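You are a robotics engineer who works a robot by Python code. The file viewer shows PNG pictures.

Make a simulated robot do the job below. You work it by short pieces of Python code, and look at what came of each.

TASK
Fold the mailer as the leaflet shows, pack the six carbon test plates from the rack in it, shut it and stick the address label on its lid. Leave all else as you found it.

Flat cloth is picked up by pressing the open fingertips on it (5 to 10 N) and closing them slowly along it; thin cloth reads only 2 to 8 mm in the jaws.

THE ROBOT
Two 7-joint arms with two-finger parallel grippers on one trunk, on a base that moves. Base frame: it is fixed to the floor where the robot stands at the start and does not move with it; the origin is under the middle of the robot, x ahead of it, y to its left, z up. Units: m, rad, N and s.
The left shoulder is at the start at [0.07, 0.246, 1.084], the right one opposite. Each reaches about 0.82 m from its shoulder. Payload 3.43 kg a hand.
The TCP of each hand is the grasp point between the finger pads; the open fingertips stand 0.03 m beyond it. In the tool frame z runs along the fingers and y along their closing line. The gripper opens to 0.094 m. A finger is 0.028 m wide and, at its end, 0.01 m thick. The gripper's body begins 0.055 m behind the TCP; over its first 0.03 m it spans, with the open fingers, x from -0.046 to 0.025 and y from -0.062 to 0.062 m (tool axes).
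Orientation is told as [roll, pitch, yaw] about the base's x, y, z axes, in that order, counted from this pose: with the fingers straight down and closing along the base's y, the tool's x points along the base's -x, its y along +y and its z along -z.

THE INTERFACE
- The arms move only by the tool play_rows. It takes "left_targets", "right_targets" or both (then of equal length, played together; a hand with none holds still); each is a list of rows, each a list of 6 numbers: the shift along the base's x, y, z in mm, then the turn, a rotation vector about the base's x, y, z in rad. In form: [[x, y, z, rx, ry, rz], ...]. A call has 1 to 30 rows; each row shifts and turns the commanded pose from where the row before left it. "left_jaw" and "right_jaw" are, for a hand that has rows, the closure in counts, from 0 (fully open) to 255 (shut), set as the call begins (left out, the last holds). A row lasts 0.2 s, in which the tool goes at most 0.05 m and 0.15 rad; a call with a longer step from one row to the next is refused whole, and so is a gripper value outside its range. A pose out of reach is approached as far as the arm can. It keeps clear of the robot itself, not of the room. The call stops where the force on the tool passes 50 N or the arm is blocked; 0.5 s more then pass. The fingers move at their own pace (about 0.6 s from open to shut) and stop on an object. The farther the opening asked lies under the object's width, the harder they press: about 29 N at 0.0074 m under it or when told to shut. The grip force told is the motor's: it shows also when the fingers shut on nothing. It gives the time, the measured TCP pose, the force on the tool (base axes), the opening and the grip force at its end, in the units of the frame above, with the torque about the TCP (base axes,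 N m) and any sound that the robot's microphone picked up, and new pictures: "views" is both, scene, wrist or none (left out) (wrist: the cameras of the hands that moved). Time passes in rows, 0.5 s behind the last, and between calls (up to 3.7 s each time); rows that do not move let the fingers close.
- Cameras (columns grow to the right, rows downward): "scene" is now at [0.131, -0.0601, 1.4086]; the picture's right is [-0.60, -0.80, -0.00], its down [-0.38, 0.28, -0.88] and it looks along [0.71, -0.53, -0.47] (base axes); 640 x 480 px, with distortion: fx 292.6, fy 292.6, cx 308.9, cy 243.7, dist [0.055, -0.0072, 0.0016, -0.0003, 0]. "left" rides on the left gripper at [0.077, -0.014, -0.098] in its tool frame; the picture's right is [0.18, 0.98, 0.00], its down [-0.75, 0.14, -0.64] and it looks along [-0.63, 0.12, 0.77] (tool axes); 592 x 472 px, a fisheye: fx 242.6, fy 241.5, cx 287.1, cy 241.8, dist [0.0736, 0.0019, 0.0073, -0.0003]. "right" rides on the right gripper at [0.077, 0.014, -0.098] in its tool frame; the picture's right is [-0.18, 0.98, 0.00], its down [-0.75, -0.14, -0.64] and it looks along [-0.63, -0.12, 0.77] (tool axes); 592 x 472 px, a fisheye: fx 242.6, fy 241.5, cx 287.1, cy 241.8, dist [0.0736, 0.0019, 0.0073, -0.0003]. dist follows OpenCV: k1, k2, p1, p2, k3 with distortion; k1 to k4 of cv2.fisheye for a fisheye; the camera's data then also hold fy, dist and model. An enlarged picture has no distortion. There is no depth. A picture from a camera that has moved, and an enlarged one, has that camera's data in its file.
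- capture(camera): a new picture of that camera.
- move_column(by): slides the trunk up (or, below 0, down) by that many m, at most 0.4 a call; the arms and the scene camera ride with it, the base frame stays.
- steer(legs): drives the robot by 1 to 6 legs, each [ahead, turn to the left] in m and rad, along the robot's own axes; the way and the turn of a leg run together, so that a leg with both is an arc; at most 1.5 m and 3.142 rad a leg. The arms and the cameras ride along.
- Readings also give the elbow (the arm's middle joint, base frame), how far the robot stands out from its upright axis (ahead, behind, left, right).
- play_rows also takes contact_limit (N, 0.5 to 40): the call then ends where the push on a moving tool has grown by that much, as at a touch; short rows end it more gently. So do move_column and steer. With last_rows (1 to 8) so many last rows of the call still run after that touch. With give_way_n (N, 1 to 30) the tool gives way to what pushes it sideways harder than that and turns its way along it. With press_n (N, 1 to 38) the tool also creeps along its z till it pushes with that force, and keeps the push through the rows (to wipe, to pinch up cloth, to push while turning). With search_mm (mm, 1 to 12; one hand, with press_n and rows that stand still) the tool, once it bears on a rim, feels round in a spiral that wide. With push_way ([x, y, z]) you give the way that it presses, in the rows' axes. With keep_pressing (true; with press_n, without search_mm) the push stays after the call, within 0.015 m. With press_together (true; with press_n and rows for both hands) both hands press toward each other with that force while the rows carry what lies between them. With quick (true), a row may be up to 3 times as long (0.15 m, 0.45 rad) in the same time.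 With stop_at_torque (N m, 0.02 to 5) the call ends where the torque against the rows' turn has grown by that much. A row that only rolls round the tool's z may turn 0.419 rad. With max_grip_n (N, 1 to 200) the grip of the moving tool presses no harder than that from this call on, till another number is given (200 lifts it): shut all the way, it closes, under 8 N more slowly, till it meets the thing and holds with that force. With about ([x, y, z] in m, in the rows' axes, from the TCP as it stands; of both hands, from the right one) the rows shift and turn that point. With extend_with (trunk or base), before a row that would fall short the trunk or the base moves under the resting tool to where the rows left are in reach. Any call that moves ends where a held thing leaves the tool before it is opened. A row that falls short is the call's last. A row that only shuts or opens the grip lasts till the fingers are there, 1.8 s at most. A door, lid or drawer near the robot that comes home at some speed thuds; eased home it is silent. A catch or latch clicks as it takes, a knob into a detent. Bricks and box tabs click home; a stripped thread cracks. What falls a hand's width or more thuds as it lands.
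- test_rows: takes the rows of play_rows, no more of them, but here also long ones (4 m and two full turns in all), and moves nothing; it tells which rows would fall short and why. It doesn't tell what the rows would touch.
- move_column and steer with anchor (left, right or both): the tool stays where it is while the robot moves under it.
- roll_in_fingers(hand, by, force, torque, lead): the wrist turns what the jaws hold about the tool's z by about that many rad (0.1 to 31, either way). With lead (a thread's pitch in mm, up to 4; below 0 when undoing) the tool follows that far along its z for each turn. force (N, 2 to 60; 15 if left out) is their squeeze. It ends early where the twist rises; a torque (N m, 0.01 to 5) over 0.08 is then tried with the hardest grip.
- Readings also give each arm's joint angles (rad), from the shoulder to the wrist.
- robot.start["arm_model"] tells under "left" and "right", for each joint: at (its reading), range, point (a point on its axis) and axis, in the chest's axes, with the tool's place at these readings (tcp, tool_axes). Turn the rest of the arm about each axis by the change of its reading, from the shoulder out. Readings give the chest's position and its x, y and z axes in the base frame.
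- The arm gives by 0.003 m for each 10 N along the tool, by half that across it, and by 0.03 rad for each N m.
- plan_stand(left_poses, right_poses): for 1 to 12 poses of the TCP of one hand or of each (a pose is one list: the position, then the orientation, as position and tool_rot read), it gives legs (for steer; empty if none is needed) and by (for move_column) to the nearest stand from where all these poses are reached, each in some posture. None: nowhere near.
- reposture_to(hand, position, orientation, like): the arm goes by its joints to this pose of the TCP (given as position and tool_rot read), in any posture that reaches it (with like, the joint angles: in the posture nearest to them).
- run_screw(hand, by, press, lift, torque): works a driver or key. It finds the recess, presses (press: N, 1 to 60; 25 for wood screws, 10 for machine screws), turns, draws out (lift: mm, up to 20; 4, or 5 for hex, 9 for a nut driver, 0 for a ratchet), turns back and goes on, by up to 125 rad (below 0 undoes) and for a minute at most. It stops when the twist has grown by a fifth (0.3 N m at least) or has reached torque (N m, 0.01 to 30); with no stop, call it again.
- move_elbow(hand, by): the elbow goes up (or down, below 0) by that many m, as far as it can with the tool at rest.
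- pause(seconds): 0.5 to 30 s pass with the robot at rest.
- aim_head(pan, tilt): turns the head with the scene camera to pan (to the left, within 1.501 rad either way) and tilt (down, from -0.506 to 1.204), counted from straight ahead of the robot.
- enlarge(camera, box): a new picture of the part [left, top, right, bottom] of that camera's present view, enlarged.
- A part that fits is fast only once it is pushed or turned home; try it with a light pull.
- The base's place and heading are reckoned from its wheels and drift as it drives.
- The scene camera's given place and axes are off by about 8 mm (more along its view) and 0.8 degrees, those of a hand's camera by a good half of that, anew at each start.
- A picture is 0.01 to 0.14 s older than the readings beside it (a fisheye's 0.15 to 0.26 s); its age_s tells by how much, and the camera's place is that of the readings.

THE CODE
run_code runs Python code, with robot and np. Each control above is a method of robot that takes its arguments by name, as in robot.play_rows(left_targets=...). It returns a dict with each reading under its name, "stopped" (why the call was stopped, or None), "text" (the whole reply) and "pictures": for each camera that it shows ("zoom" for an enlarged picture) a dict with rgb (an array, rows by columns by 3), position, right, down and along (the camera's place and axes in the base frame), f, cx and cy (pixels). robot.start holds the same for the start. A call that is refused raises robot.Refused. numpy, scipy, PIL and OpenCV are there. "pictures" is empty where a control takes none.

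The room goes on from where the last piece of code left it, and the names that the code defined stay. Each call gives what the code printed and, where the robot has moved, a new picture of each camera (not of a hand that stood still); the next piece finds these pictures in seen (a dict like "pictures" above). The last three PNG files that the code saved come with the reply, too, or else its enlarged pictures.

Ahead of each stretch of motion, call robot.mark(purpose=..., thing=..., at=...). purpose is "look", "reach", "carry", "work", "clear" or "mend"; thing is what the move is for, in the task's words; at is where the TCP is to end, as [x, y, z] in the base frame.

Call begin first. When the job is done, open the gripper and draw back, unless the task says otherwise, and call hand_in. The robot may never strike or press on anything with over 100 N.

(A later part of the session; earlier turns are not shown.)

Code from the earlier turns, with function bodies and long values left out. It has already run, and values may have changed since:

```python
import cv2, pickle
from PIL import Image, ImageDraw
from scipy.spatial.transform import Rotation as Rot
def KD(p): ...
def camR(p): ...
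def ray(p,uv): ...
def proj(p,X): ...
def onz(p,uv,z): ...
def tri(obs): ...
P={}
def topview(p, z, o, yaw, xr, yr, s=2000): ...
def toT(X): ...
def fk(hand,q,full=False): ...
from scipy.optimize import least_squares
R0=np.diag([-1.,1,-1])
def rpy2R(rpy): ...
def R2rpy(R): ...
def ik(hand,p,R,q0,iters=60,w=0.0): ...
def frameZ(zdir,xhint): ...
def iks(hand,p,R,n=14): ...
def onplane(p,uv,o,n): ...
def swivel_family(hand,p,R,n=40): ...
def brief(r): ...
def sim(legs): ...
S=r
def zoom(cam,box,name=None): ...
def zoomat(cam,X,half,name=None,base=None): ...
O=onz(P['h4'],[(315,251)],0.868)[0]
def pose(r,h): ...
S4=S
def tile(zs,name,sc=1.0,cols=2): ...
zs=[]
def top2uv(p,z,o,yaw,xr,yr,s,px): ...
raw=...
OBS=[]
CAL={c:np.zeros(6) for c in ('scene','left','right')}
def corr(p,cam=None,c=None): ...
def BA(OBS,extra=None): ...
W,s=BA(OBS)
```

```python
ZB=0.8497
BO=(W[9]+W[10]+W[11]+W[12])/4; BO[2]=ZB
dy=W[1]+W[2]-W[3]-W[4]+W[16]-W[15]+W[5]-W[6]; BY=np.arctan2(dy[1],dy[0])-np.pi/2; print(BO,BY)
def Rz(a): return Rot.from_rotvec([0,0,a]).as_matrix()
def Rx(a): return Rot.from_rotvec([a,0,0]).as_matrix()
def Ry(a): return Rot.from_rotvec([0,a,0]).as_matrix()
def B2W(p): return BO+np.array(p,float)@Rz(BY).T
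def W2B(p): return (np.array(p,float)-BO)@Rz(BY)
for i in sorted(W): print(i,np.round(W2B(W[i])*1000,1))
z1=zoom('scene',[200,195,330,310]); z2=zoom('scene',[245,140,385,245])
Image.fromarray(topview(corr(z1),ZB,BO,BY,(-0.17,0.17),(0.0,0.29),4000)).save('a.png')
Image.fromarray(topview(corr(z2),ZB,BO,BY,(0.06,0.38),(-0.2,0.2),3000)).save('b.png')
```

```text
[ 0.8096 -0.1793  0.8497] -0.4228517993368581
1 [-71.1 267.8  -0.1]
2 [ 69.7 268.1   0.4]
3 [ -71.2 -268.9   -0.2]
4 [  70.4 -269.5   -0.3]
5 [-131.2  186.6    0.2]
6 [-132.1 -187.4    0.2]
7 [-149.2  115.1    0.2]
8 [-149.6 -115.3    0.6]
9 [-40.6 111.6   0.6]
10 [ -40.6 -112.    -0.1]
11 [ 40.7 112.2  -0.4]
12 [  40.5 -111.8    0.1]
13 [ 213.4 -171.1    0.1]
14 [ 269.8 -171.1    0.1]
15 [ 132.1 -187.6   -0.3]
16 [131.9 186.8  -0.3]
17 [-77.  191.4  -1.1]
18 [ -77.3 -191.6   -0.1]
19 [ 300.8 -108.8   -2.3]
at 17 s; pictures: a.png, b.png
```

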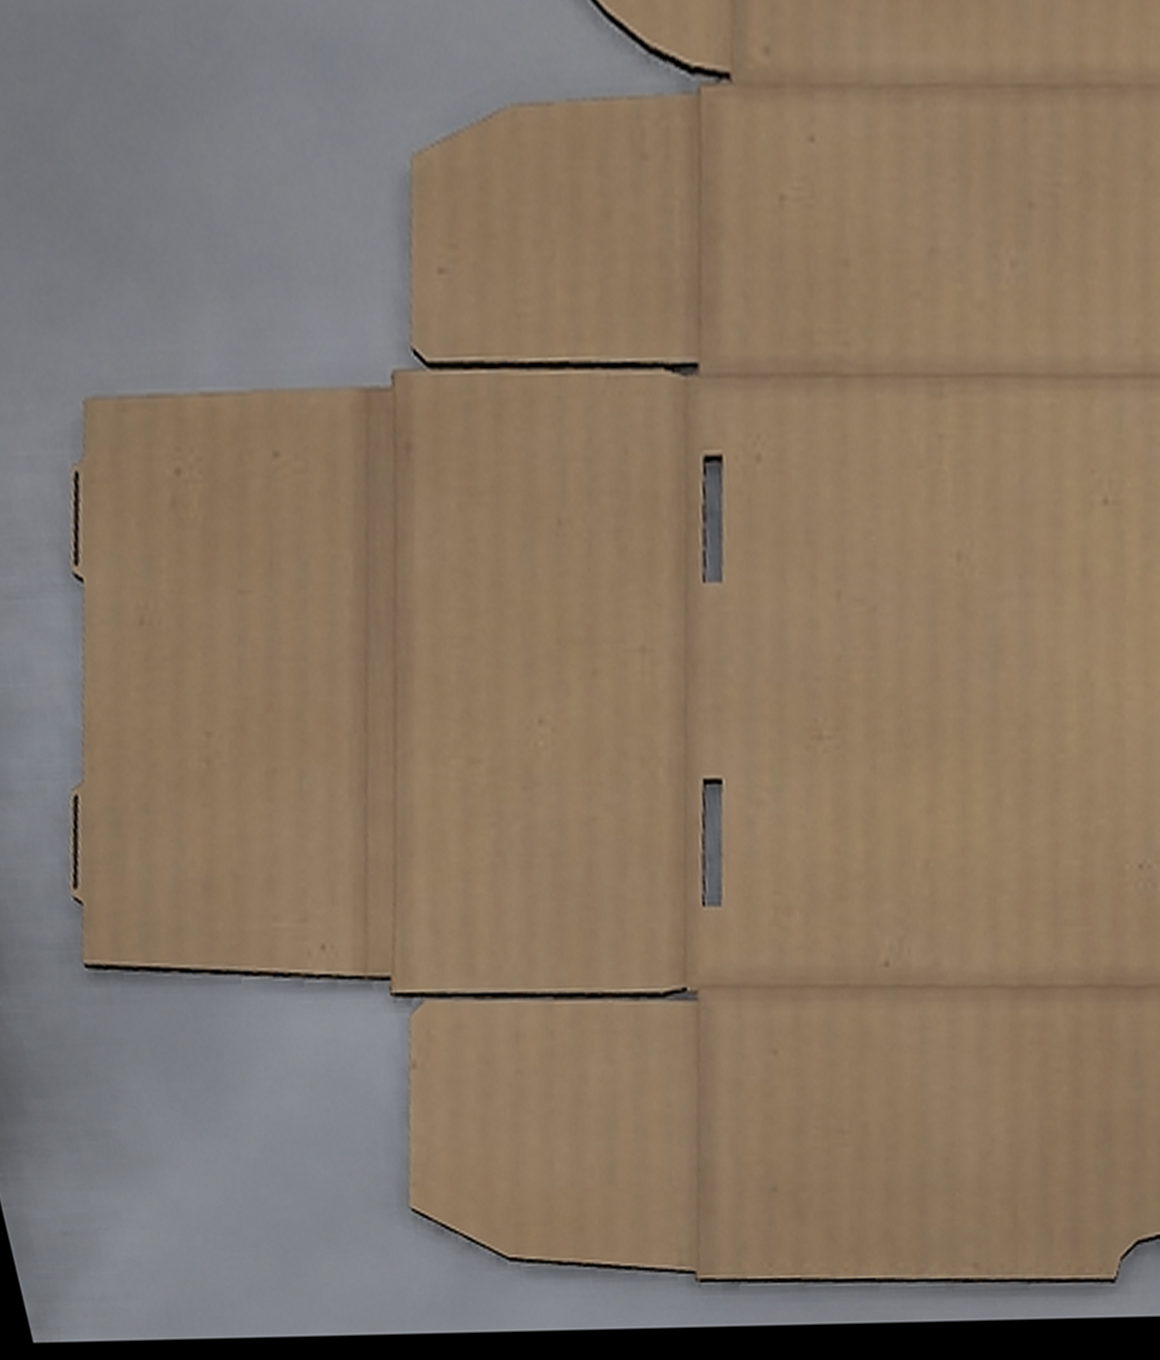

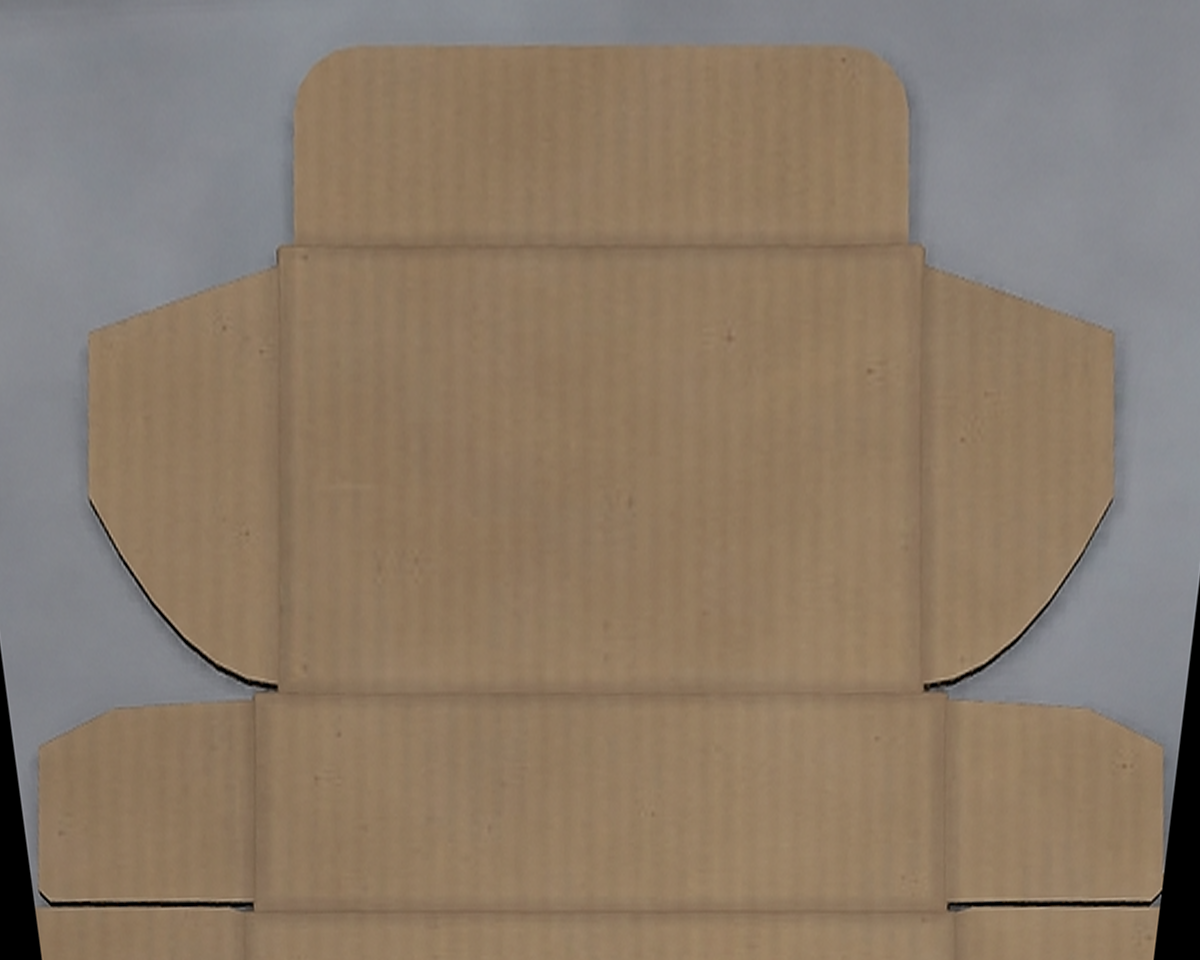

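```python
from scipy.interpolate import PchipInterpolator
from scipy.spatial.transform import RotationSpline, Slerp
D2R=np.pi/180
def bp(p_mm,R): return (B2W(np.array(p_mm,float)/1000),Rz(BY)@R)      # box-frame pose -> world pose
def at(pt_mm,R,tool_mm): return bp(np.array(pt_mm,float)-R@np.array(tool_mm,float),R)  # put a tool point at a box point
def cur(h): return pose(S,h)
def curB(h,tool_mm=(0,0,0)):
    p,R=cur(h); return W2B(p+R@np.array(tool_mm)/1000)*1000,Rz(-BY)@R
def mkpath(start,wps,v=0.04,w=0.12,ease=True,n=None,dense=False):
    Ps=[start]+list(wps); p=np.array([a[0] for a in Ps]); Rs=Rot.from_matrix([a[1] for a in Ps])
    seg=np.array([max(np.linalg.norm(p[i+1]-p[i])/v,(Rs[i+1]*Rs[i].inv()).magnitude()/w,1e-3) for i in range(len(p)-1)])
    t=np.r_[0,np.cumsum(seg)]
    f=PchipInterpolator(t,p) if len(p)>2 else (lambda x:p[0]+np.outer(x/t[-1],p[1]-p[0]))
    sl=Slerp(t,Rs)
    N=n or max(1,int(np.ceil(t[-1]+(1.5 if ease else 0))))
    while True:
        wt=np.ones(N)
        if ease and N>=4: wt[0]=wt[-1]=0.4; wt[1]=wt[-2]=0.85
        s=np.clip(np.r_[0,np.cumsum(wt)]/wt.sum()*t[-1],0,t[-1])
        pp=f(s); rr=sl(s); rows=np.c_[np.diff(pp,axis=0)*1000,(rr[1:]*rr[:-1].inv()).as_rotvec()]
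        if (np.linalg.norm(rows[:,:3],axis=1).max()<49 and np.linalg.norm(rows[:,3:],axis=1).max()<0.147) or n: break
        N+=1
    return (rows,pp,rr.as_matrix()) if dense else rows
def plan(left=None,right=None,start=None,**k):
    W_={h:w for h,w in (('left',left),('right',right)) if w}
    st={h:(start or {}).get(h) or cur(h) for h in W_}
    n=k.pop('n',None) or max(len(mkpath(st[h],w,**k)) for h,w in W_.items())
    return {h+'_targets':mkpath(st[h],w,n=n,**k).tolist() for h,w in W_.items()}
def test(pl):
    r=robot.test_rows(**pl); print('TEST',len(next(iter(pl.values()))),'rows:',r['text'])
def rep(r=None):
    r=r or S
    for h in ('left','right'):
        p,R=curB(h); F=np.array(r[h+'_wrist_force'])@Rz(BY); T=np.array(r[h+'_torque'])@Rz(BY)
        print(h[0],'B',np.round(p,1),'z',np.round(R[:,2],3),'x',np.round(R[:,0],3),'F',np.round(F,1),'T',np.round(T,2),'w',r[h+'_width'],'g',r[h+'_grasp_force'],'q',np.round(r[h+'_joint angles'],2))
    known=('time_s','left_position','left_tool','left_wrist','left_torque','left_width','left_grasp','left_joint','left_elbow','right_position','right_tool','right_wrist','right_torque','right_width','right_grasp','right_joint','right_elbow','trunk travel','robot x','stands','chest','head pan')
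    print('t',r['time_s'],'stopped',r['stopped'],'chest z',r['chest position'][2],[l for l in r['text'].split('\n') if not l.startswith(known)])
def play(pl,quiet=False,**k):
    global S
    n=len(next(iter(pl.values())))
    for i in range(0,n,30):
        S=robot.play_rows(**{a:b[i:i+30] for a,b in pl.items()},**k)
        if S['stopped']: break
    if not quiet: rep()
    return S
def mark(purpose,thing,pose_): robot.mark(purpose=purpose,thing=thing,at=[float(a) for a in pose_[0]])
def jaw(w_mm): return int(round(255*(1-w_mm/94.1)))
def rowsB(rows):
    rows=np.array(rows,float).reshape(-1,6); return np.c_[rows[:,:3]@Rz(BY).T,rows[:,3:]@Rz(BY).T].tolist()
def dirB(d): return (Rz(BY)@np.array(d,float)).tolist()
RL=R0.copy()
RRf=Ry(-4*D2R)@Rz(90*D2R)@R0; print(RRf)
L1=at([0,65,10],RL,[0,0,30]); R1=at([-154,-75,8],RRf,[0,47,30])
pl=plan(left=[at([-10,80,90],RL,[0,0,30]),L1],right=[at([-156,-90,70],RRf,[0,47,30]),R1]); test(pl); rep()
```

```text
[[-0.     -0.9976  0.0698]
 [-1.      0.      0.    ]
 [-0.     -0.0698 -0.9976]]
TEST 17 rows: every row is in reach
l B [-125.   282.   260.3] z [-0.002  0.001 -1.   ] x [-1.    -0.013  0.002] F [-0.4 -0.2  0.5] T [ 0.02 -0.01  0.03] w 0.0941 g 0.1 q [ 1.75  1.23  1.62  2.2  -0.67 -2.12  1.71]
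r B [-117.1 -217.4  260.2] z [-0.003 -0.001 -1.   ] x [-1.    -0.013  0.003] F [ 0.3  0.1 -0.5] T [0.03 0.01 0.  ] w 0.0941 g 0.0 q [ 1.77  1.23  1.6   2.2  -0.67 -2.11  1.71]
t 16.6 stopped None chest z 1.2266 []
at 17 s; pictures: scene
```

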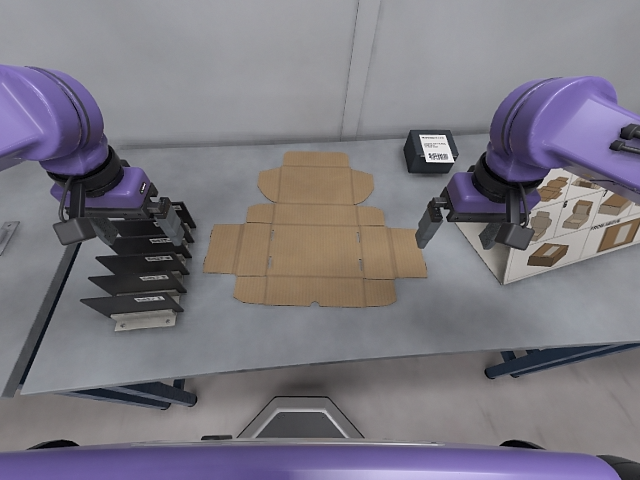

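```python
zoom('left',[275,60,485,280],'l4rack'); zoom('scene',[70,195,215,340],'s4rack'); zoom('scene',[392,120,472,180],'s4lab'); zoom('left',[5,235,85,315],'l4lab')
mark('reach','mailer front wall',R1)
play(pl,left_jaw=jaw(70),right_jaw=0)
z=zoomat('right',B2W([-0.13,-0.075,0.0]),70); 
z2=zoomat('scene',B2W([-0.08,0,0.0]),70)
```

```text
l B [ 0.3 65.6 39.8] z [ 0.002 -0.001 -1.   ] x [-1.    -0.003 -0.002] F [-0.3  0.3 -0.3] T [-0.02  0.    0.  ] w 0.0696 g 0.1 q [ 1.31  0.32  1.5   1.38 -1.3  -1.64  1.57]
r B [-109.2  -75.8   40.5] z [ 0.073  0.003 -0.997] x [ 0.    -1.    -0.003] F [-0.5  0.6  0.1] T [0.   0.   0.01] w 0.0941 g 0.0 q [ 1.1   0.74  1.62  2.02 -1.52 -1.76  0.29]
t 20.6 stopped None chest z 1.2271 ["left joints allow a turn about the tool's z of: [4.538, -1.396]", "right joints allow a turn about the tool's z of: [2.618, -3.316]"]
at 21 s; pictures: scene, right, left, 050_zoom.png, 053_zoom.png, 055_zoom.png
```

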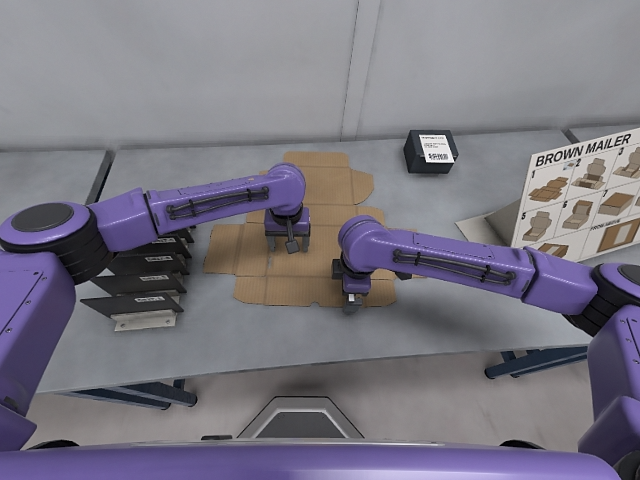

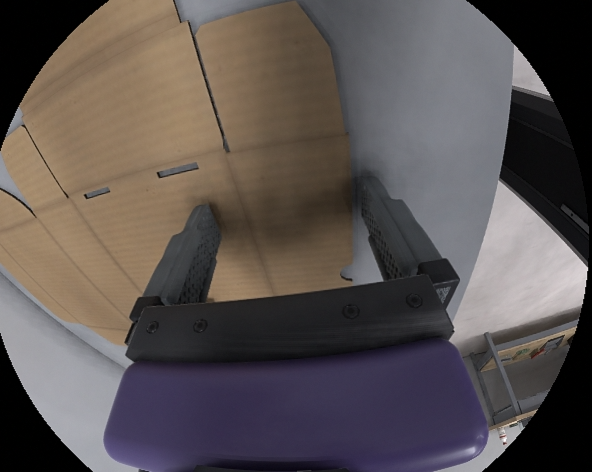

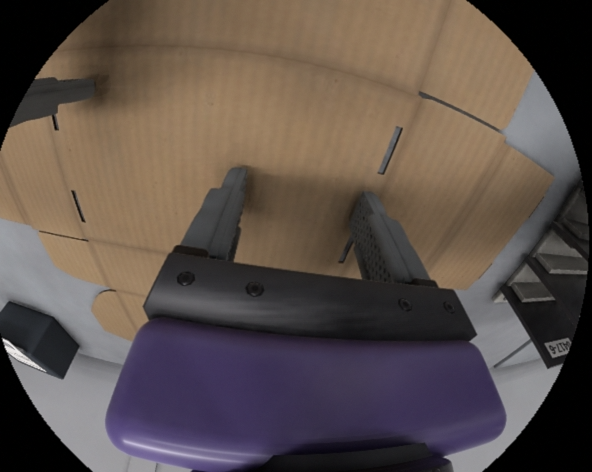

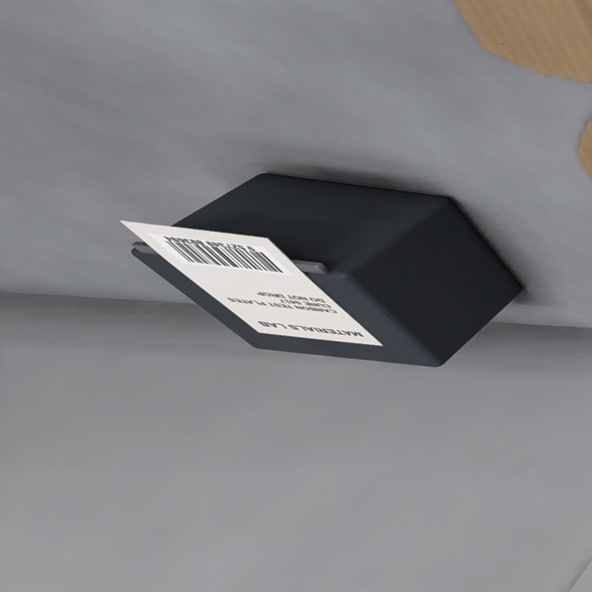

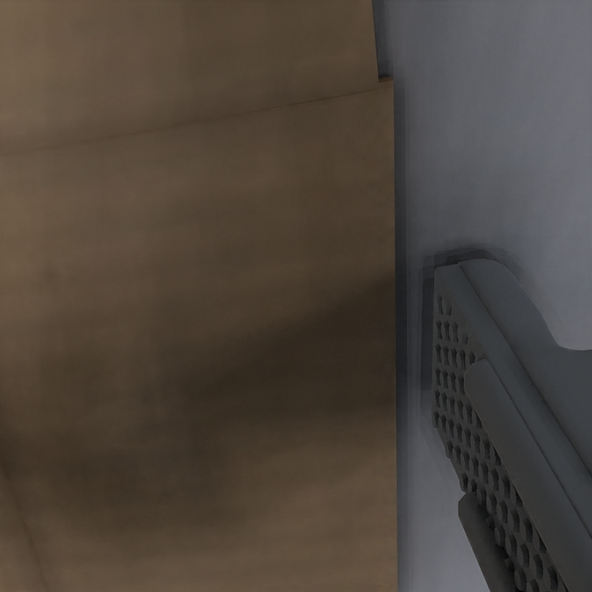

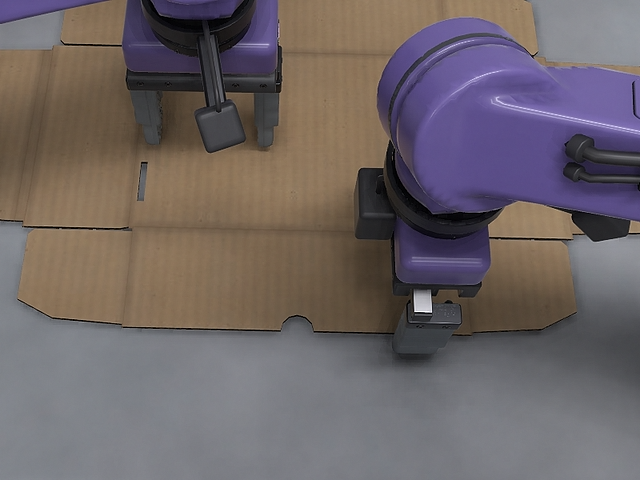

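```python
mark('work','hold the mailer base',at([0,65,0],RL,[0,0,30]))
play({'left_targets':rowsB([[0,0,-4,0,0,0],[0,0,-4,0,0,0],[0,0,-1,0,0,0]]+[[0]*6]*4)},press_n=18,keep_pressing=True)
print(curB('left',[0,0,30])[0])
mark('reach','mailer front wall',at([-153,-75,-3],RRf,[0,47,30]))
play({'right_targets':rowsB([[0.5,0,-4,0,0,0],[0.5,0,-3,0,0,0]]+[[0,0,-1.2,0,0,0]]*6)},contact_limit=2.5)
print(curB('right',[0,47,30])[0])
```

```text
l B [ 2.3 66.3 33.3] z [ 0.004  0.001 -1.   ] x [-1.    -0.003 -0.004] F [-1.   3.2 17.9] T [ 0.18  0.1  -0.03] w 0.0703 g 0.5 q [ 1.31  0.3   1.48  1.35 -1.3  -1.62  1.56]
r B [-110.7  -74.7   40.9] z [ 0.074  0.005 -0.997] x [ 0.001 -1.    -0.005] F [-0.1 -0.3  0.6] T [ 0.02  0.01 -0.01] w 0.0941 g 0.1 q [ 1.1   0.74  1.62  2.02 -1.53 -1.76  0.28]
t 22.2 stopped None chest z 1.2261 ['left_mean force: [0.75, 3.96, 22.2]', 'left_still pressing with: 18', 'right_mean force: [0.01, 0.12, -0.04]', "left joints allow a turn about the tool's z of: [4.538, -2.269]"]
[ 2.3917 66.3415  3.3003]
l B [ 2.3 66.3 33.3] z [ 0.004  0.001 -1.   ] x [-1.    -0.003 -0.004] F [-0.3  3.1 16.4] T [ 0.16  0.11 -0.03] w 0.0703 g 1.0 q [ 1.31  0.3   1.48  1.35 -1.3  -1.62  1.56]
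r B [-110.2  -75.6   34.4] z [ 0.072  0.001 -0.997] x [ 0.001 -1.    -0.001] F [-0.8 -1.2  1.2] T [-0.08  0.07  0.07] w 0.0941 g 0.1 q [ 1.09  0.74  1.61  2.01 -1.54 -1.74  0.27]
t 23.7 stopped stopped in row 5 (right hand): the force on the tool changed by as much as was asked; the commanded pose now lies on the row's line, as far along as the tool got chest z 1.2262 ['left_still pressing with: 18', "right joints allow a turn about the tool's z of: [2.618, -3.142]", "stopped in row 5 (right hand): the force on the tool changed by as much as was asked; the commanded pose now lies on the row's line, as far along as the tool got"]
[-154.9022  -75.6522    1.0967]
at 24 s; pictures: scene, right, left
```

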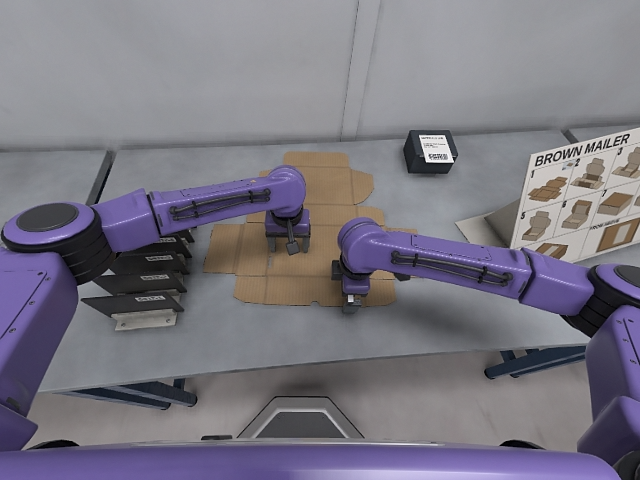

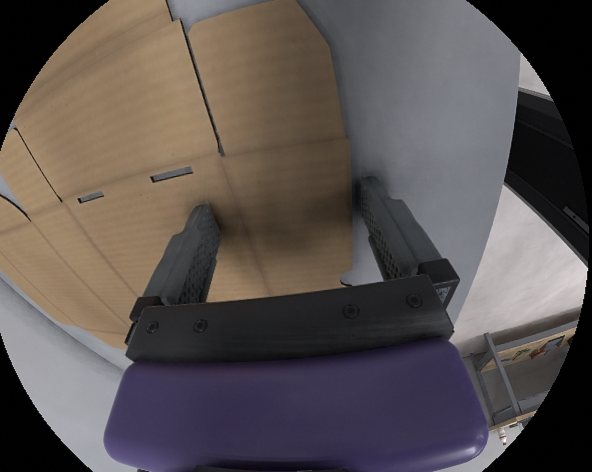

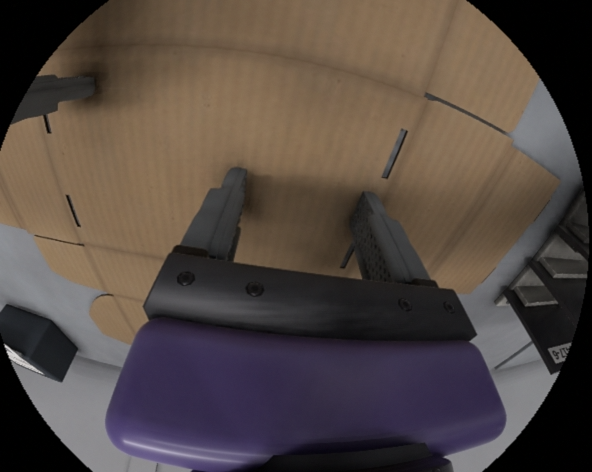

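```python
S5=S
def refine_pt(z,X,ref,half=0.008,s=8000,zz=None):
    # match a small top-view patch of picture z against the reference picture; gives uv in z
    zz=X[2] if zz is None else zz
    a=topview(corr(ref),zz,X,BY,(-half,half),(-half,half),s); b=topview(corr(z),zz,X,BY,(-half*1.8,half*1.8),(-half*1.8,half*1.8),s)
    g=lambda im:cv2.GaussianBlur((im[...,0].astype(np.float32)-im[...,2])/(im.astype(np.float32).sum(2)+30),(0,0),3)
    m=cv2.matchTemplate(g(b),g(a),cv2.TM_CCOEFF_NORMED); _,mx,_,loc=cv2.minMaxLoc(m)
    dv=-(loc[0]-(half*0.8*s))/s; du=-(loc[1]-(half*0.8*s))/s
    Xn=np.r_[X[:2],zz]+Rz(BY)@[du,dv,0]
    return proj(corr(z),Xn)[0],mx,(du*1000,dv*1000)
zl=zoom('left',[340,40,580,280],'l5z'); zr=zoom('right',[60,10,370,300],'r5z'); zl2=zoom('left',[20,70,220,270],'l5z2')
for zz in (ZB,ZB+0.0035):
    tile([topview(corr(zl),zz,BO,BY,(-0.16,0.08),(0.03,0.28),2000),topview(corr(zr),zz,BO,BY,(-0.16,0.08),(-0.28,-0.03),2000)],'t%d.png'%int(zz*1e4))
```

```text
at 24 s; pictures: t8497.png, t8532.png
```

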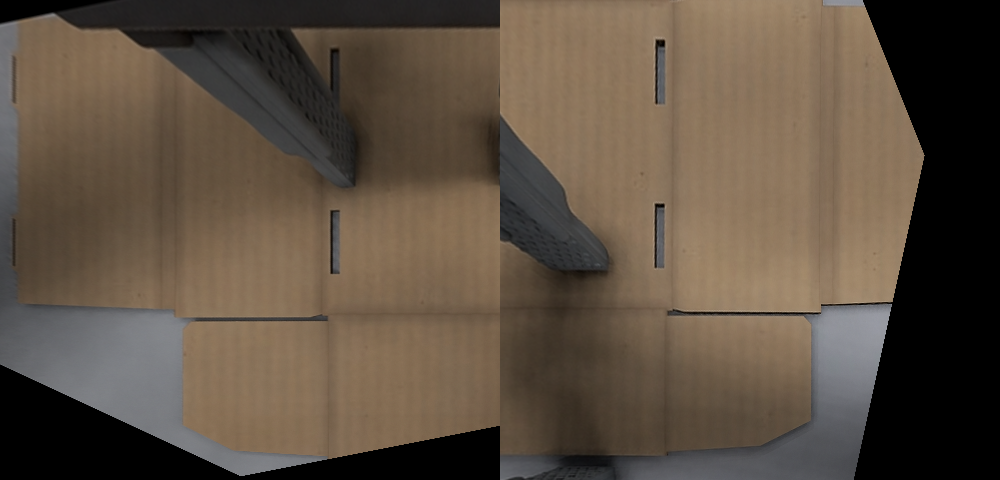

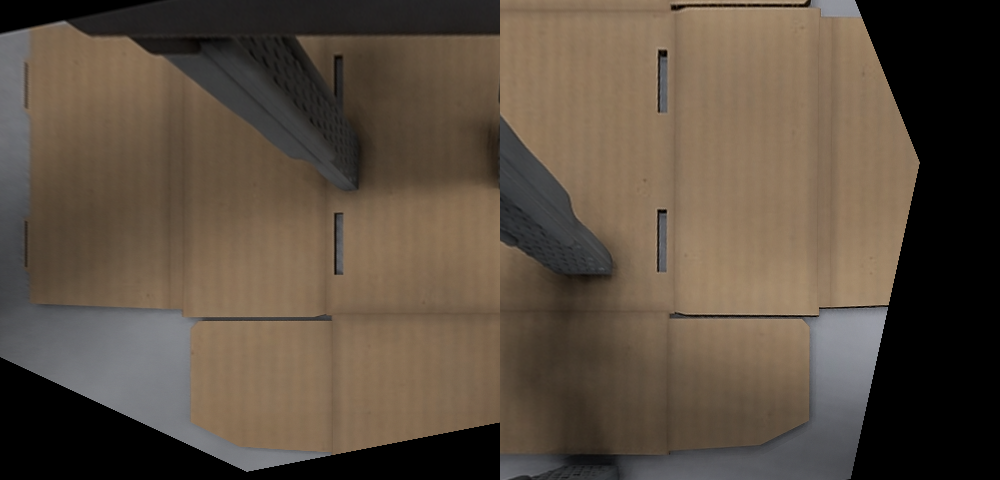

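```python
def t2uv(z,zz,xr,yr,s,px): return top2uv(corr(z),zz,BO,BY,xr,yr,s,px)
new=[]
for i,px in {1:(19,303),5:(183,423),9:(335,242),17:(177,317)}.items(): new.append((zl,'left',t2uv(zl,ZB,(-0.16,0.08),(0.03,0.28),2000,px),'w',i,None,0.003))
for i,px in {12:(160,72),10:(160,236),6:(311,421),18:(321,312),8:(166,456)}.items(): new.append((zr,'right',t2uv(zr,ZB,(-0.16,0.08),(-0.28,-0.03),2000,px),'w',i,None,0.003))
OBS+=new
def flat(X,ix):
    z=X[[ix[i] for i in range(1,20)],2]; return list((z-z.mean())/0.0003)
W,s=BA(OBS,flat)
for i in sorted(W): print(i,np.round(W2B(W[i])*1000,1))
print(np.round(s.fun[-27-22-19:-22-19].reshape(-1,3),1))
```

```text
rms 0.4826260121838752 geom [ 0.0136  0.0475  0.0295  0.0239 -0.0635  0.0395  0.0217]
scene [ 0.0082  0.0015  0.0195  0.008  -0.0129  0.0113]
left [-0.0074  0.0058 -0.0006  0.0024  0.0007  0.0088]
right [-0.0016 -0.0029 -0.001   0.0065 -0.0064 -0.0053]
1 [-71.3 267.8   2.2]
2 [ 69.8 268.3   2.2]
3 [ -71.2 -267.7    2.1]
4 [  70.2 -268.5    2.1]
5 [-131.   186.7    2.2]
6 [-131.2 -185.9    2.1]
7 [-148.9  115.4    2.2]
8 [-148.6 -114.1    2.1]
9 [-41.1 111.8   2.2]
10 [ -40.1 -111.1    2.2]
11 [ 40.6 112.6   2.2]
12 [  40.9 -111.     2.2]
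13 [ 213.7 -170.4    2.2]
14 [ 270.  -170.5    2.2]
15 [ 131.9 -186.8    2.1]
16 [131.7 187.1   2.2]
17 [-77.9 191.    2. ]
18 [ -77.1 -190.5    2.1]
19 [ 298.4 -106.9    2.1]
[[-0.1  0.3  0.3]
 [ 0.1  0.1 -0. ]
 [-0.   0.9  0.4]
 [ 0.6  1.6  0.2]
 [ 0.3 -0.4  0.2]
 [ 0.8 -0.8  0.2]
 [ 0.7 -0.6 -0.9]
 [ 0.2 -0.3 -0.2]
 [ 0.9 -0.7 -0.6]]
at 24 s; pictures: none, as the robot has not moved
```

```python
BO=B2W([0,0.0004,0.003]); ZB=BO[2]
mark('work','mailer front wall',at([-149,-75,-2],RRf,[0,47,30]))
play({'right_targets':rowsB([[2,0,0.4,0,0,0],[2,0,0,0,0,0]]+[[1.0,0,0,0,0,0]]*5)},contact_limit=2.5)
print(curB('right',[0,47,30])[0])
z=zoomat('right',B2W([-0.145,-0.075,0.0]),45)
```

```text
l B [ 2.3 65.9 30.3] z [ 0.004  0.001 -1.   ] x [-1.    -0.003 -0.004] F [-0.7  2.2 17.7] T [ 0.16  0.13 -0.04] w 0.0703 g 0.6 q [ 1.31  0.3   1.48  1.35 -1.3  -1.62  1.56]
r B [-109.7  -75.3   31.8] z [ 0.073  0.003 -0.997] x [-0.001 -1.    -0.003] F [1.5 0.7 0.9] T [-0.03  0.03  0.01] w 0.0936 g 0.1 q [ 1.1   0.74  1.61  2.01 -1.54 -1.74  0.27]
t 24.6 stopped stopped in row 2 (right hand): the force on the tool changed by as much as was asked; the commanded pose now lies on the row's line, as far along as the tool got chest z 1.2262 ['left_still pressing with: 18', "right joints allow a turn about the tool's z of: [2.618, -3.142]", "stopped in row 2 (right hand): the force on the tool changed by as much as was asked; the commanded pose now lies on the row's line, as far along as the tool got"]
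[-154.3444  -75.1118   -1.5479]
at 25 s; pictures: scene, 065_zoom.png
```

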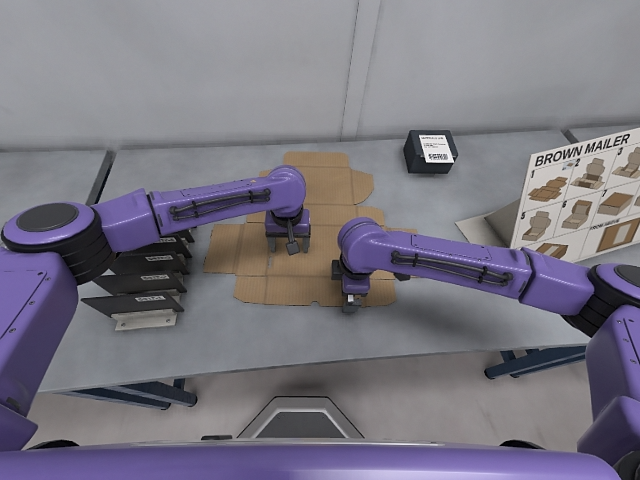

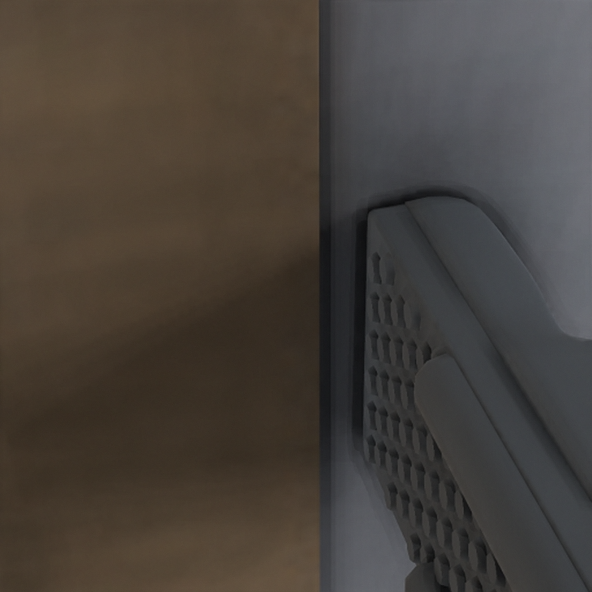

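```python
play({'right_targets':rowsB([[2,0,0.2,0,0,0],[2,0,0,0,0,0]]+[[1.0,0,0,0,0,0]]*4)},contact_limit=4)
print(curB('right',[0,47,30])[0])
z=zoomat('right',B2W([-0.145,-0.075,0.0]),45)
```

```text
l B [ 2.4 65.8 30.3] z [ 0.003  0.    -1.   ] x [-1.    -0.006 -0.003] F [-0.8  2.5 17.2] T [0.16 0.15 0.04] w 0.0699 g 0.5 q [ 1.31  0.3   1.48  1.35 -1.3  -1.62  1.56]
r B [-104.2  -76.    33.3] z [ 0.073  0.003 -0.997] x [-0.001 -1.    -0.003] F [-0.6 -0.6 -0.4] T [ 0.   -0.01  0.02] w 0.0937 g 0.1 q [ 1.11  0.73  1.61  1.99 -1.53 -1.74  0.26]
t 26.6 stopped stopped in row 6 (right hand): the force on the tool changed by as much as was asked; the commanded pose now lies on the row's line, as far along as the tool got chest z 1.2262 ['left_still pressing with: 18', "right joints allow a turn about the tool's z of: [2.618, -3.142]", "stopped in row 6 (right hand): the force on the tool changed by as much as was asked; the commanded pose now lies on the row's line, as far along as the tool got"]
[-148.8683  -75.8276   -0.0479]
at 27 s; pictures: scene, right, 069_zoom.png
```

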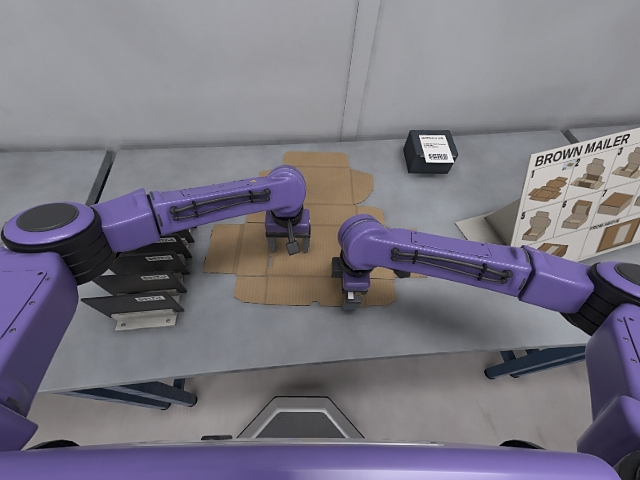

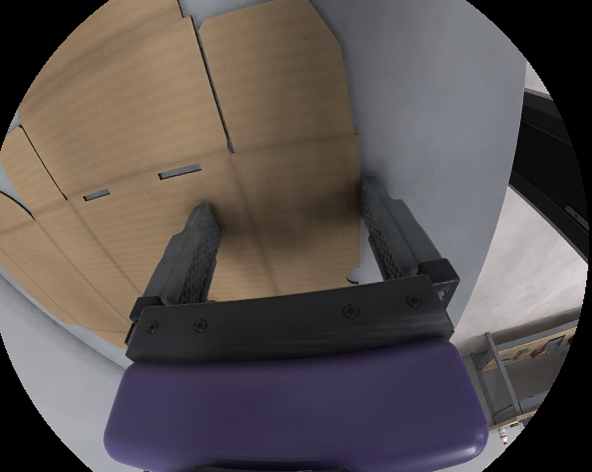

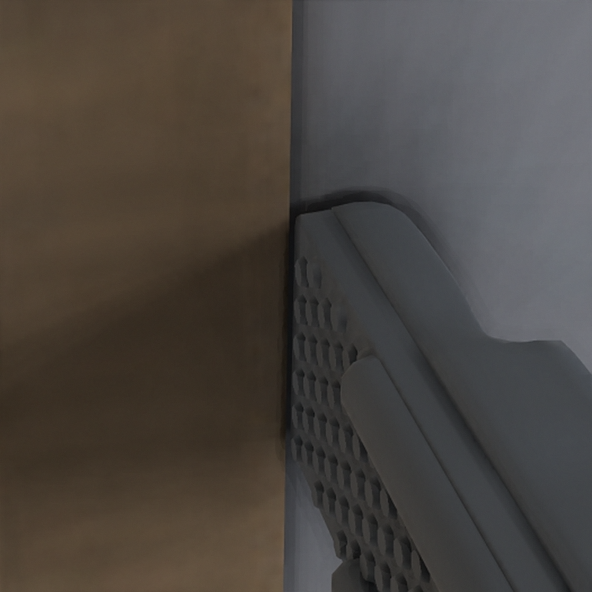

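```python
play({'right_targets':rowsB([[-0.3,0,-1.4,0,0,0]])},quiet=True); print(curB('right',[0,47,30])[0],S['right_wrist_force'])
def arc(r,th): th=np.array(th)*D2R; return np.c_[r*(1-np.cos(th)),r*np.sin(th)]
a=np.diff(arc(72.6,[0,0,0,0,1.5,4,8,12,16,20,24,28,28,28]),axis=0)
mark('work','mailer front wall',at([-140,-75,33],RRf,[0,47,30]))
play({'right_targets':rowsB([[d[0],0,d[1],0,0,0] for d in a])},press_n=4,push_way=dirB([1,0,0]))
print(curB('right',[0,47,30])[0])
z=zoomat('right',B2W([-0.125,-0.085,0.02]),80)
```

```text
[-149.187   -76.7705   -2.4136] [-3.7, 1.0, 2.2]
l B [ 2.5 65.7 30.3] z [ 0.003  0.    -1.   ] x [-1.    -0.007 -0.003] F [ 0.1  3.2 19.2] T [0.2  0.13 0.1 ] w 0.0699 g 0.4 q [ 1.31  0.3   1.48  1.35 -1.3  -1.62  1.56]
r B [-88.5 -76.5  63.4] z [ 0.073  0.004 -0.997] x [-0.002 -1.    -0.004] F [ 0.4  0.2 -0.2] T [ 0.02  0.03 -0.04] w 0.0937 g 0.0 q [ 1.19  0.73  1.62  1.98 -1.43 -1.77  0.26]
t 31.0 stopped None chest z 1.2258 ['left_mean force: [0.59, 2.76, 19.22]', 'left_still pressing with: 18', 'right_mean force: [0.19, -0.19, -0.08]', "right joints allow a turn about the tool's z of: [2.793, -3.316]"]
[-133.1785  -76.2557   30.0522]
at 31 s; pictures: scene, right, 074_zoom.png
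```

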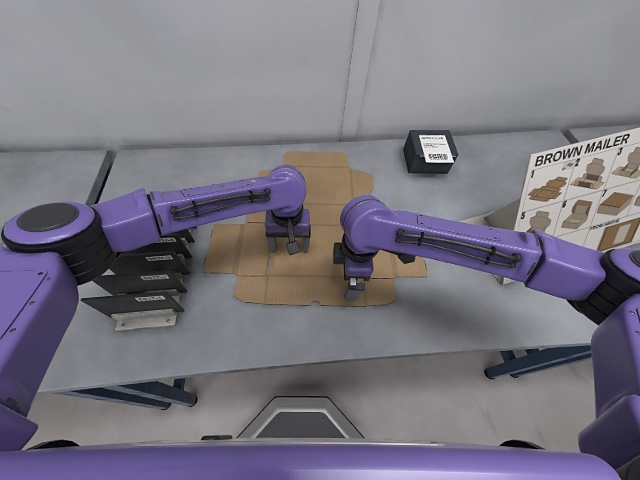

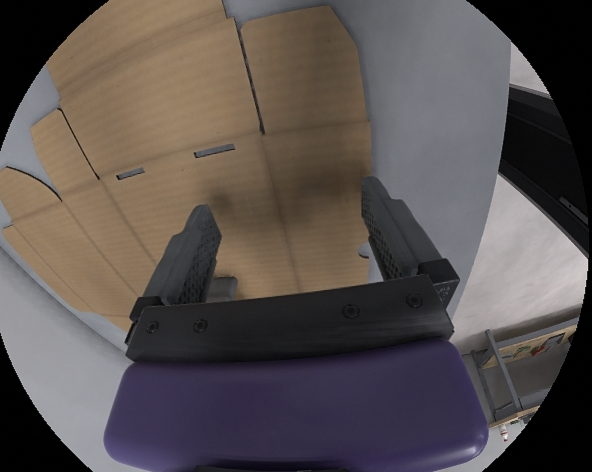

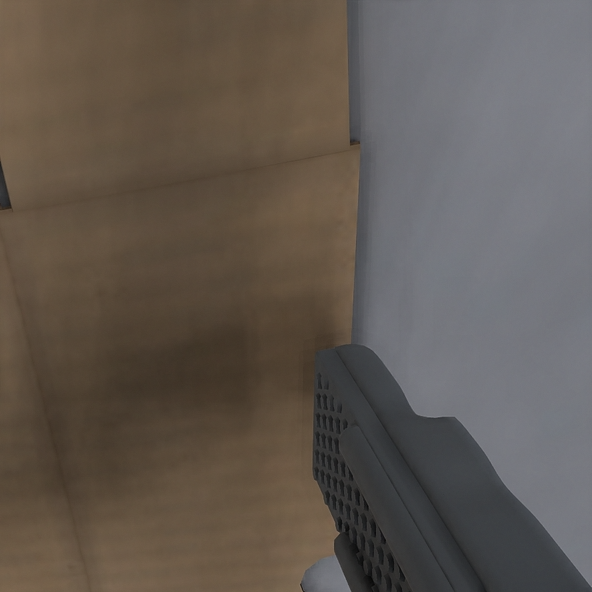

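```python
t=0.003
def panels(A):
    g=lambda k:A.get(k,0)*D2R
    out={}
    def T(R=np.eye(3),p=(0,0,0)):
        M=np.eye(4);M[:3,:3]=R;M[:3,3]=p;return M
    base=T(p=(0,0,-1.5))
    def add(n,M,pts): out[n]=(M,np.array([[a,b,0,1] for a,b in pts],float))
    add('base',base,[(-76.3,-118.2),(76.3,-118.2),(76.3,118.2),(-76.3,118.2)])
    F=base@T(Ry(g('F')),(-76.3,0,0)); add('F',F,[(0,-115),(0,115),(-72.6,115),(-72.6,-115)])
    Bk=base@T(Ry(-g('B')),(76.3,0,0)); add('B',Bk,[(0,-115),(0,115),(72.6,115),(72.6,-115)])
    Ld=Bk@T(Ry(-g('lid')),(72.6,0,0)); add('lid',Ld,[(0,-107),(0,107),(149,107),(149,-107)])
    Tk=Ld@T(Ry(-g('tuck')),(149,0,0)); add('tuck',Tk,[(0,-102),(0,102),(46,102),(60,96),(66.3,82),(66.3,-82),(60,-96),(46,-102)])
    for s,n in ((1,'l'),(-1,'r')):
        add('ef'+n,F@T(Rx(s*g('ef'+n)),(0,s*115,0)),[(-3.5,0),(-3.5,s*68),(-7,s*71.6),(-55,s*71.6),(-67.5,s*47),(-71,0)])
        add('eb'+n,Bk@T(Rx(s*g('eb'+n)),(0,s*115,0)),[(3.5,0),(3.5,s*68),(7,s*71.6),(55,s*71.6),(67.5,s*47),(71,0)])
        add('w'+n,Ld@T(Rx(s*g('w'+n)),(0,s*107,0)),[(2,0),(4,s*10),(9,s*20),(17,s*30),(31,s*42),(64.5,s*63.5),(120.5,s*63.5),(142.5,0)])
        O_=base@T(Rx(s*g('o'+n)),(0,s*118.2,0)); add('o'+n,O_,[(-77.3,0),(77.3,0),(77.3,s*72.8),(-77.3,s*72.8)])
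        Sp=O_@T(Rx(s*g('s'+n)),(0,s*72.8,0)); add('s'+n,Sp,[(-73.4,0),(73.4,0),(73.2,s*6.8),(-73.2,s*6.8)])
        In=Sp@T(Rx(s*g('i'+n)),(0,s*6.8,0)); add('i'+n,In,[(-73.2,0),(73.2,0),(70.5,s*70.3),(-70.5,s*70.3)])
    return out
def ppt(A,n,a,b,c=0): return (panels(A)[n][0]@[a,b,c,1])[:3]
def overlay(z,A,name,side=1.5,sc=2,only=None):
    zc=corr(z); im=Image.fromarray(z['rgb']).resize((z['rgb'].shape[1]*sc,z['rgb'].shape[0]*sc),Image.LANCZOS); d=ImageDraw.Draw(im)
    for n,(M,pts) in panels(A).items():
        if only and n not in only: continue
        q=pts.copy(); q[:,2]=side; X=(q@M.T)[:,:3]; X=np.r_[X,X[:1]]
        X=np.concatenate([np.linspace(X[i],X[i+1],8) for i in range(len(X)-1)]); Xw=B2W(X/1000)
        ok=((Xw-zc['position'])@zc['along'])>0.01
        uv=(proj(zc,Xw)+0.5)*sc
        for i in range(len(uv)-1):
            if ok[i] and ok[i+1]: d.line([tuple(uv[i]),tuple(uv[i+1])],fill=(0,255,255),width=1)
    im.save(name)
A={}
z1=zoomat('scene',B2W([-0.1,0,0]),65); overlay(z1,A,'a.png')
z2=zoom('right',[180,0,420,240]); overlay(z2,A,'b.png')
```

```text
at 31 s; pictures: a.png, b.png
```

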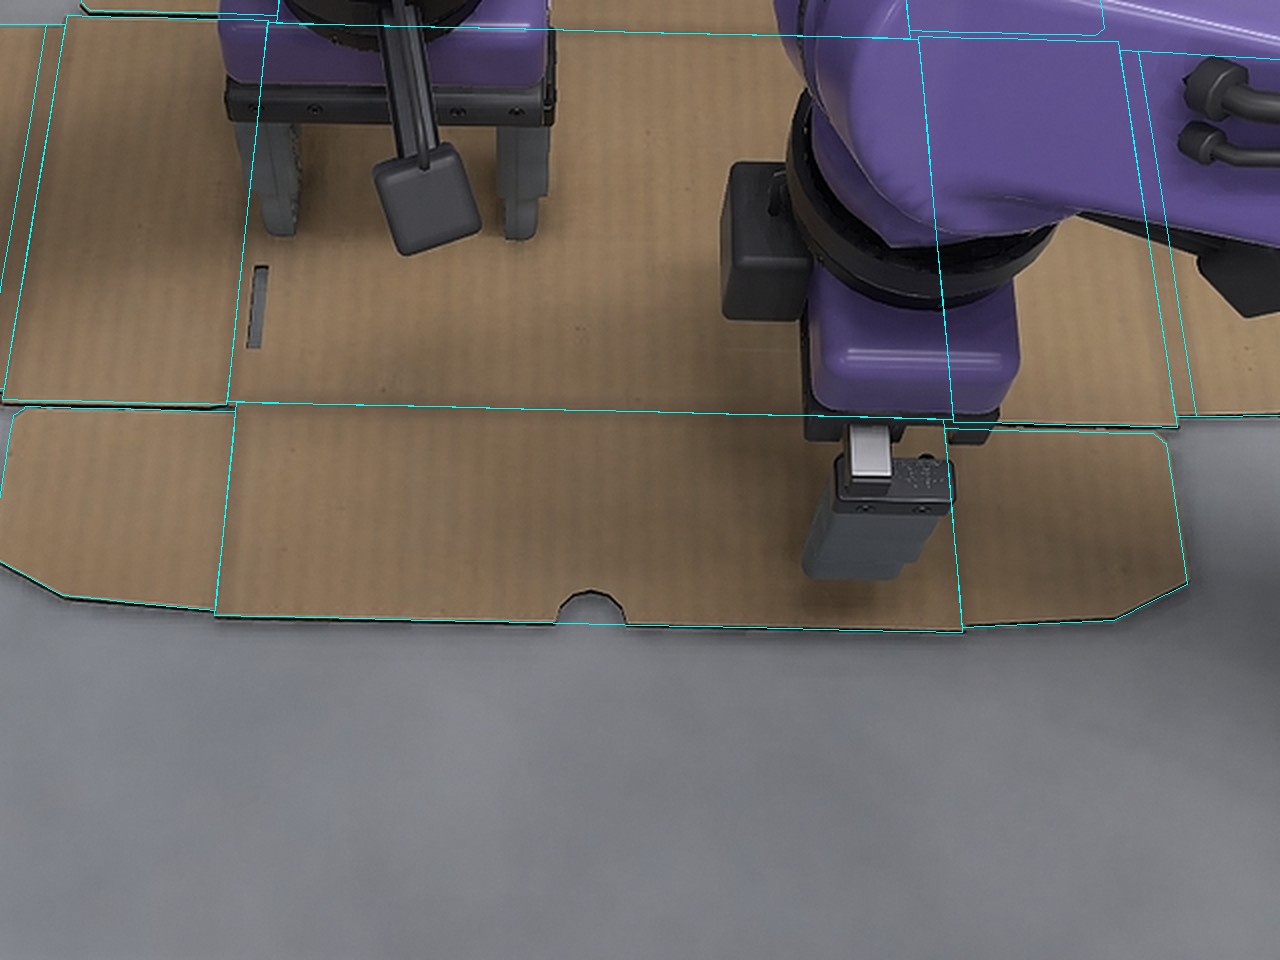

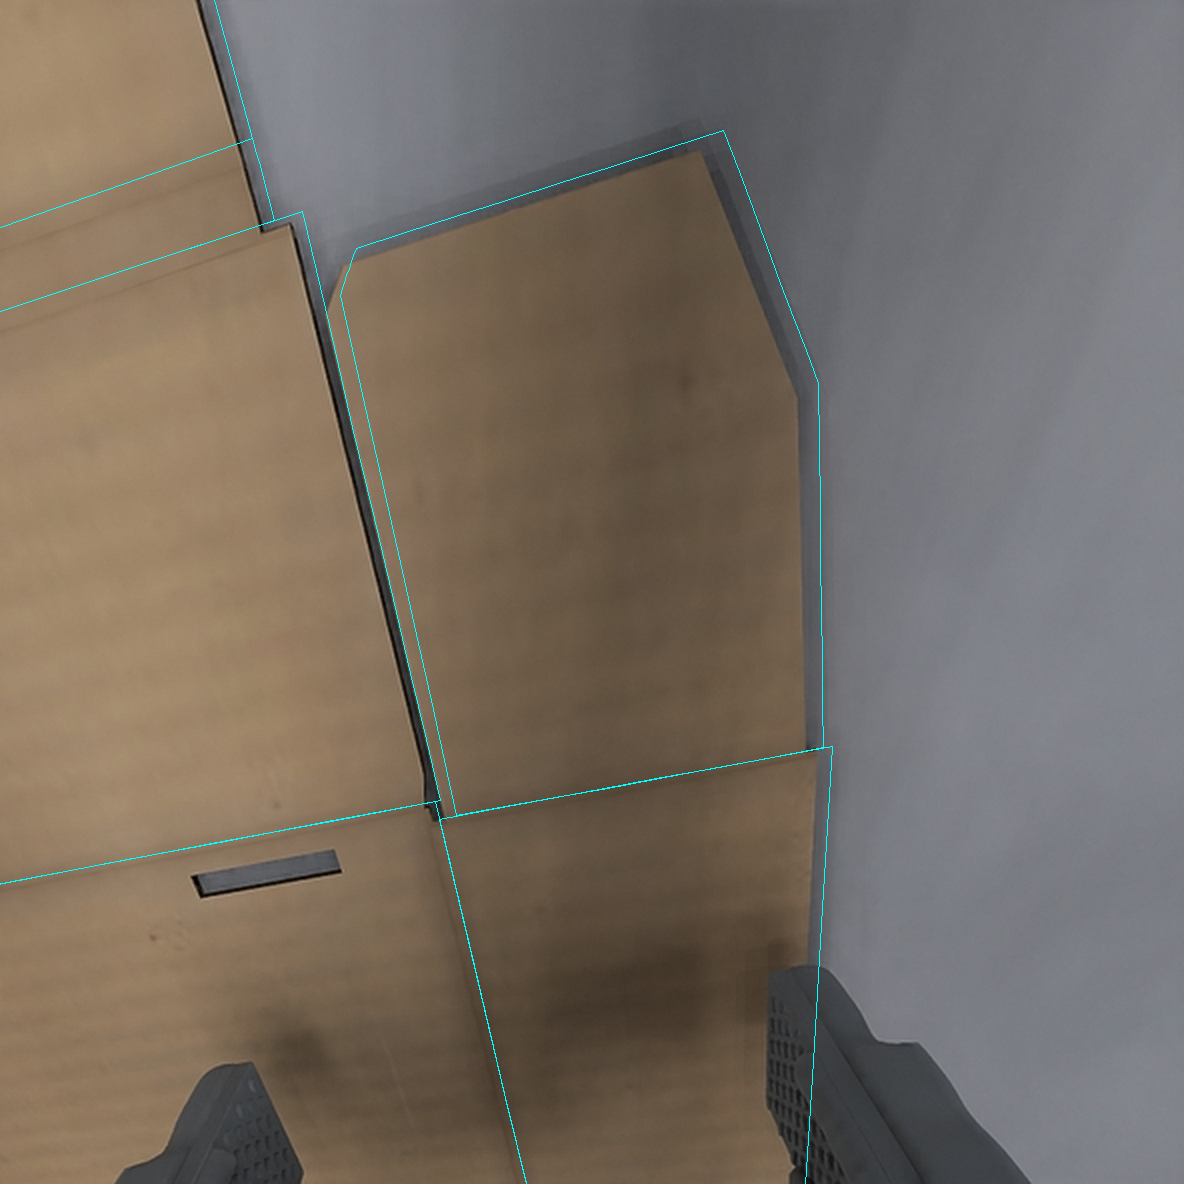

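```python
mark('mend','mailer front wall',at([-152,-60,-2],RRf,[0,47,30]))
play({'left_targets':[[0]*6]*3},press_n=30,keep_pressing=True,quiet=True)
play(plan(right=[at([-150,-63,16],RRf,[0,47,30]),at([-152.5,-60,2],RRf,[0,47,30])],v=0.015),quiet=True)
print(curB('right',[0,47,30])[0])
play({'right_targets':rowsB([[0,0,-1.2,0,0,0]]*6)},contact_limit=2)
print(curB('right',[0,47,30])[0])
```

```text
[-152.047   -60.9187    3.3316]
l B [ 2.4 65.6 30.2] z [ 0.008  0.    -1.   ] x [-1.    -0.007 -0.008] F [ 1.   4.2 28.3] T [0.24 0.16 0.11] w 0.0699 g 0.3 q [ 1.31  0.3   1.48  1.35 -1.3  -1.61  1.56]
r B [-108.   -60.2   31.4] z [ 0.068 -0.006 -0.998] x [ 0.001 -1.     0.006] F [-0.2  0.1  0.5] T [-0.01  0.02  0.01] w 0.0937 g 0.0 q [ 1.14  0.68  1.57  1.97 -1.52 -1.74  0.3 ]
t 35.2 stopped stopped in row 6 (right hand): the force on the tool changed by as much as was asked; the commanded pose now lies on the row's line, as far along as the tool got chest z 1.2254 ['left_still pressing with: 30', "right joints allow a turn about the tool's z of: [2.618, -3.316]", "stopped in row 6 (right hand): the force on the tool changed by as much as was asked; the commanded pose now lies on the row's line, as far along as the tool got"]
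[-152.8234  -60.4853   -1.7236]
at 35 s; pictures: scene, right
```

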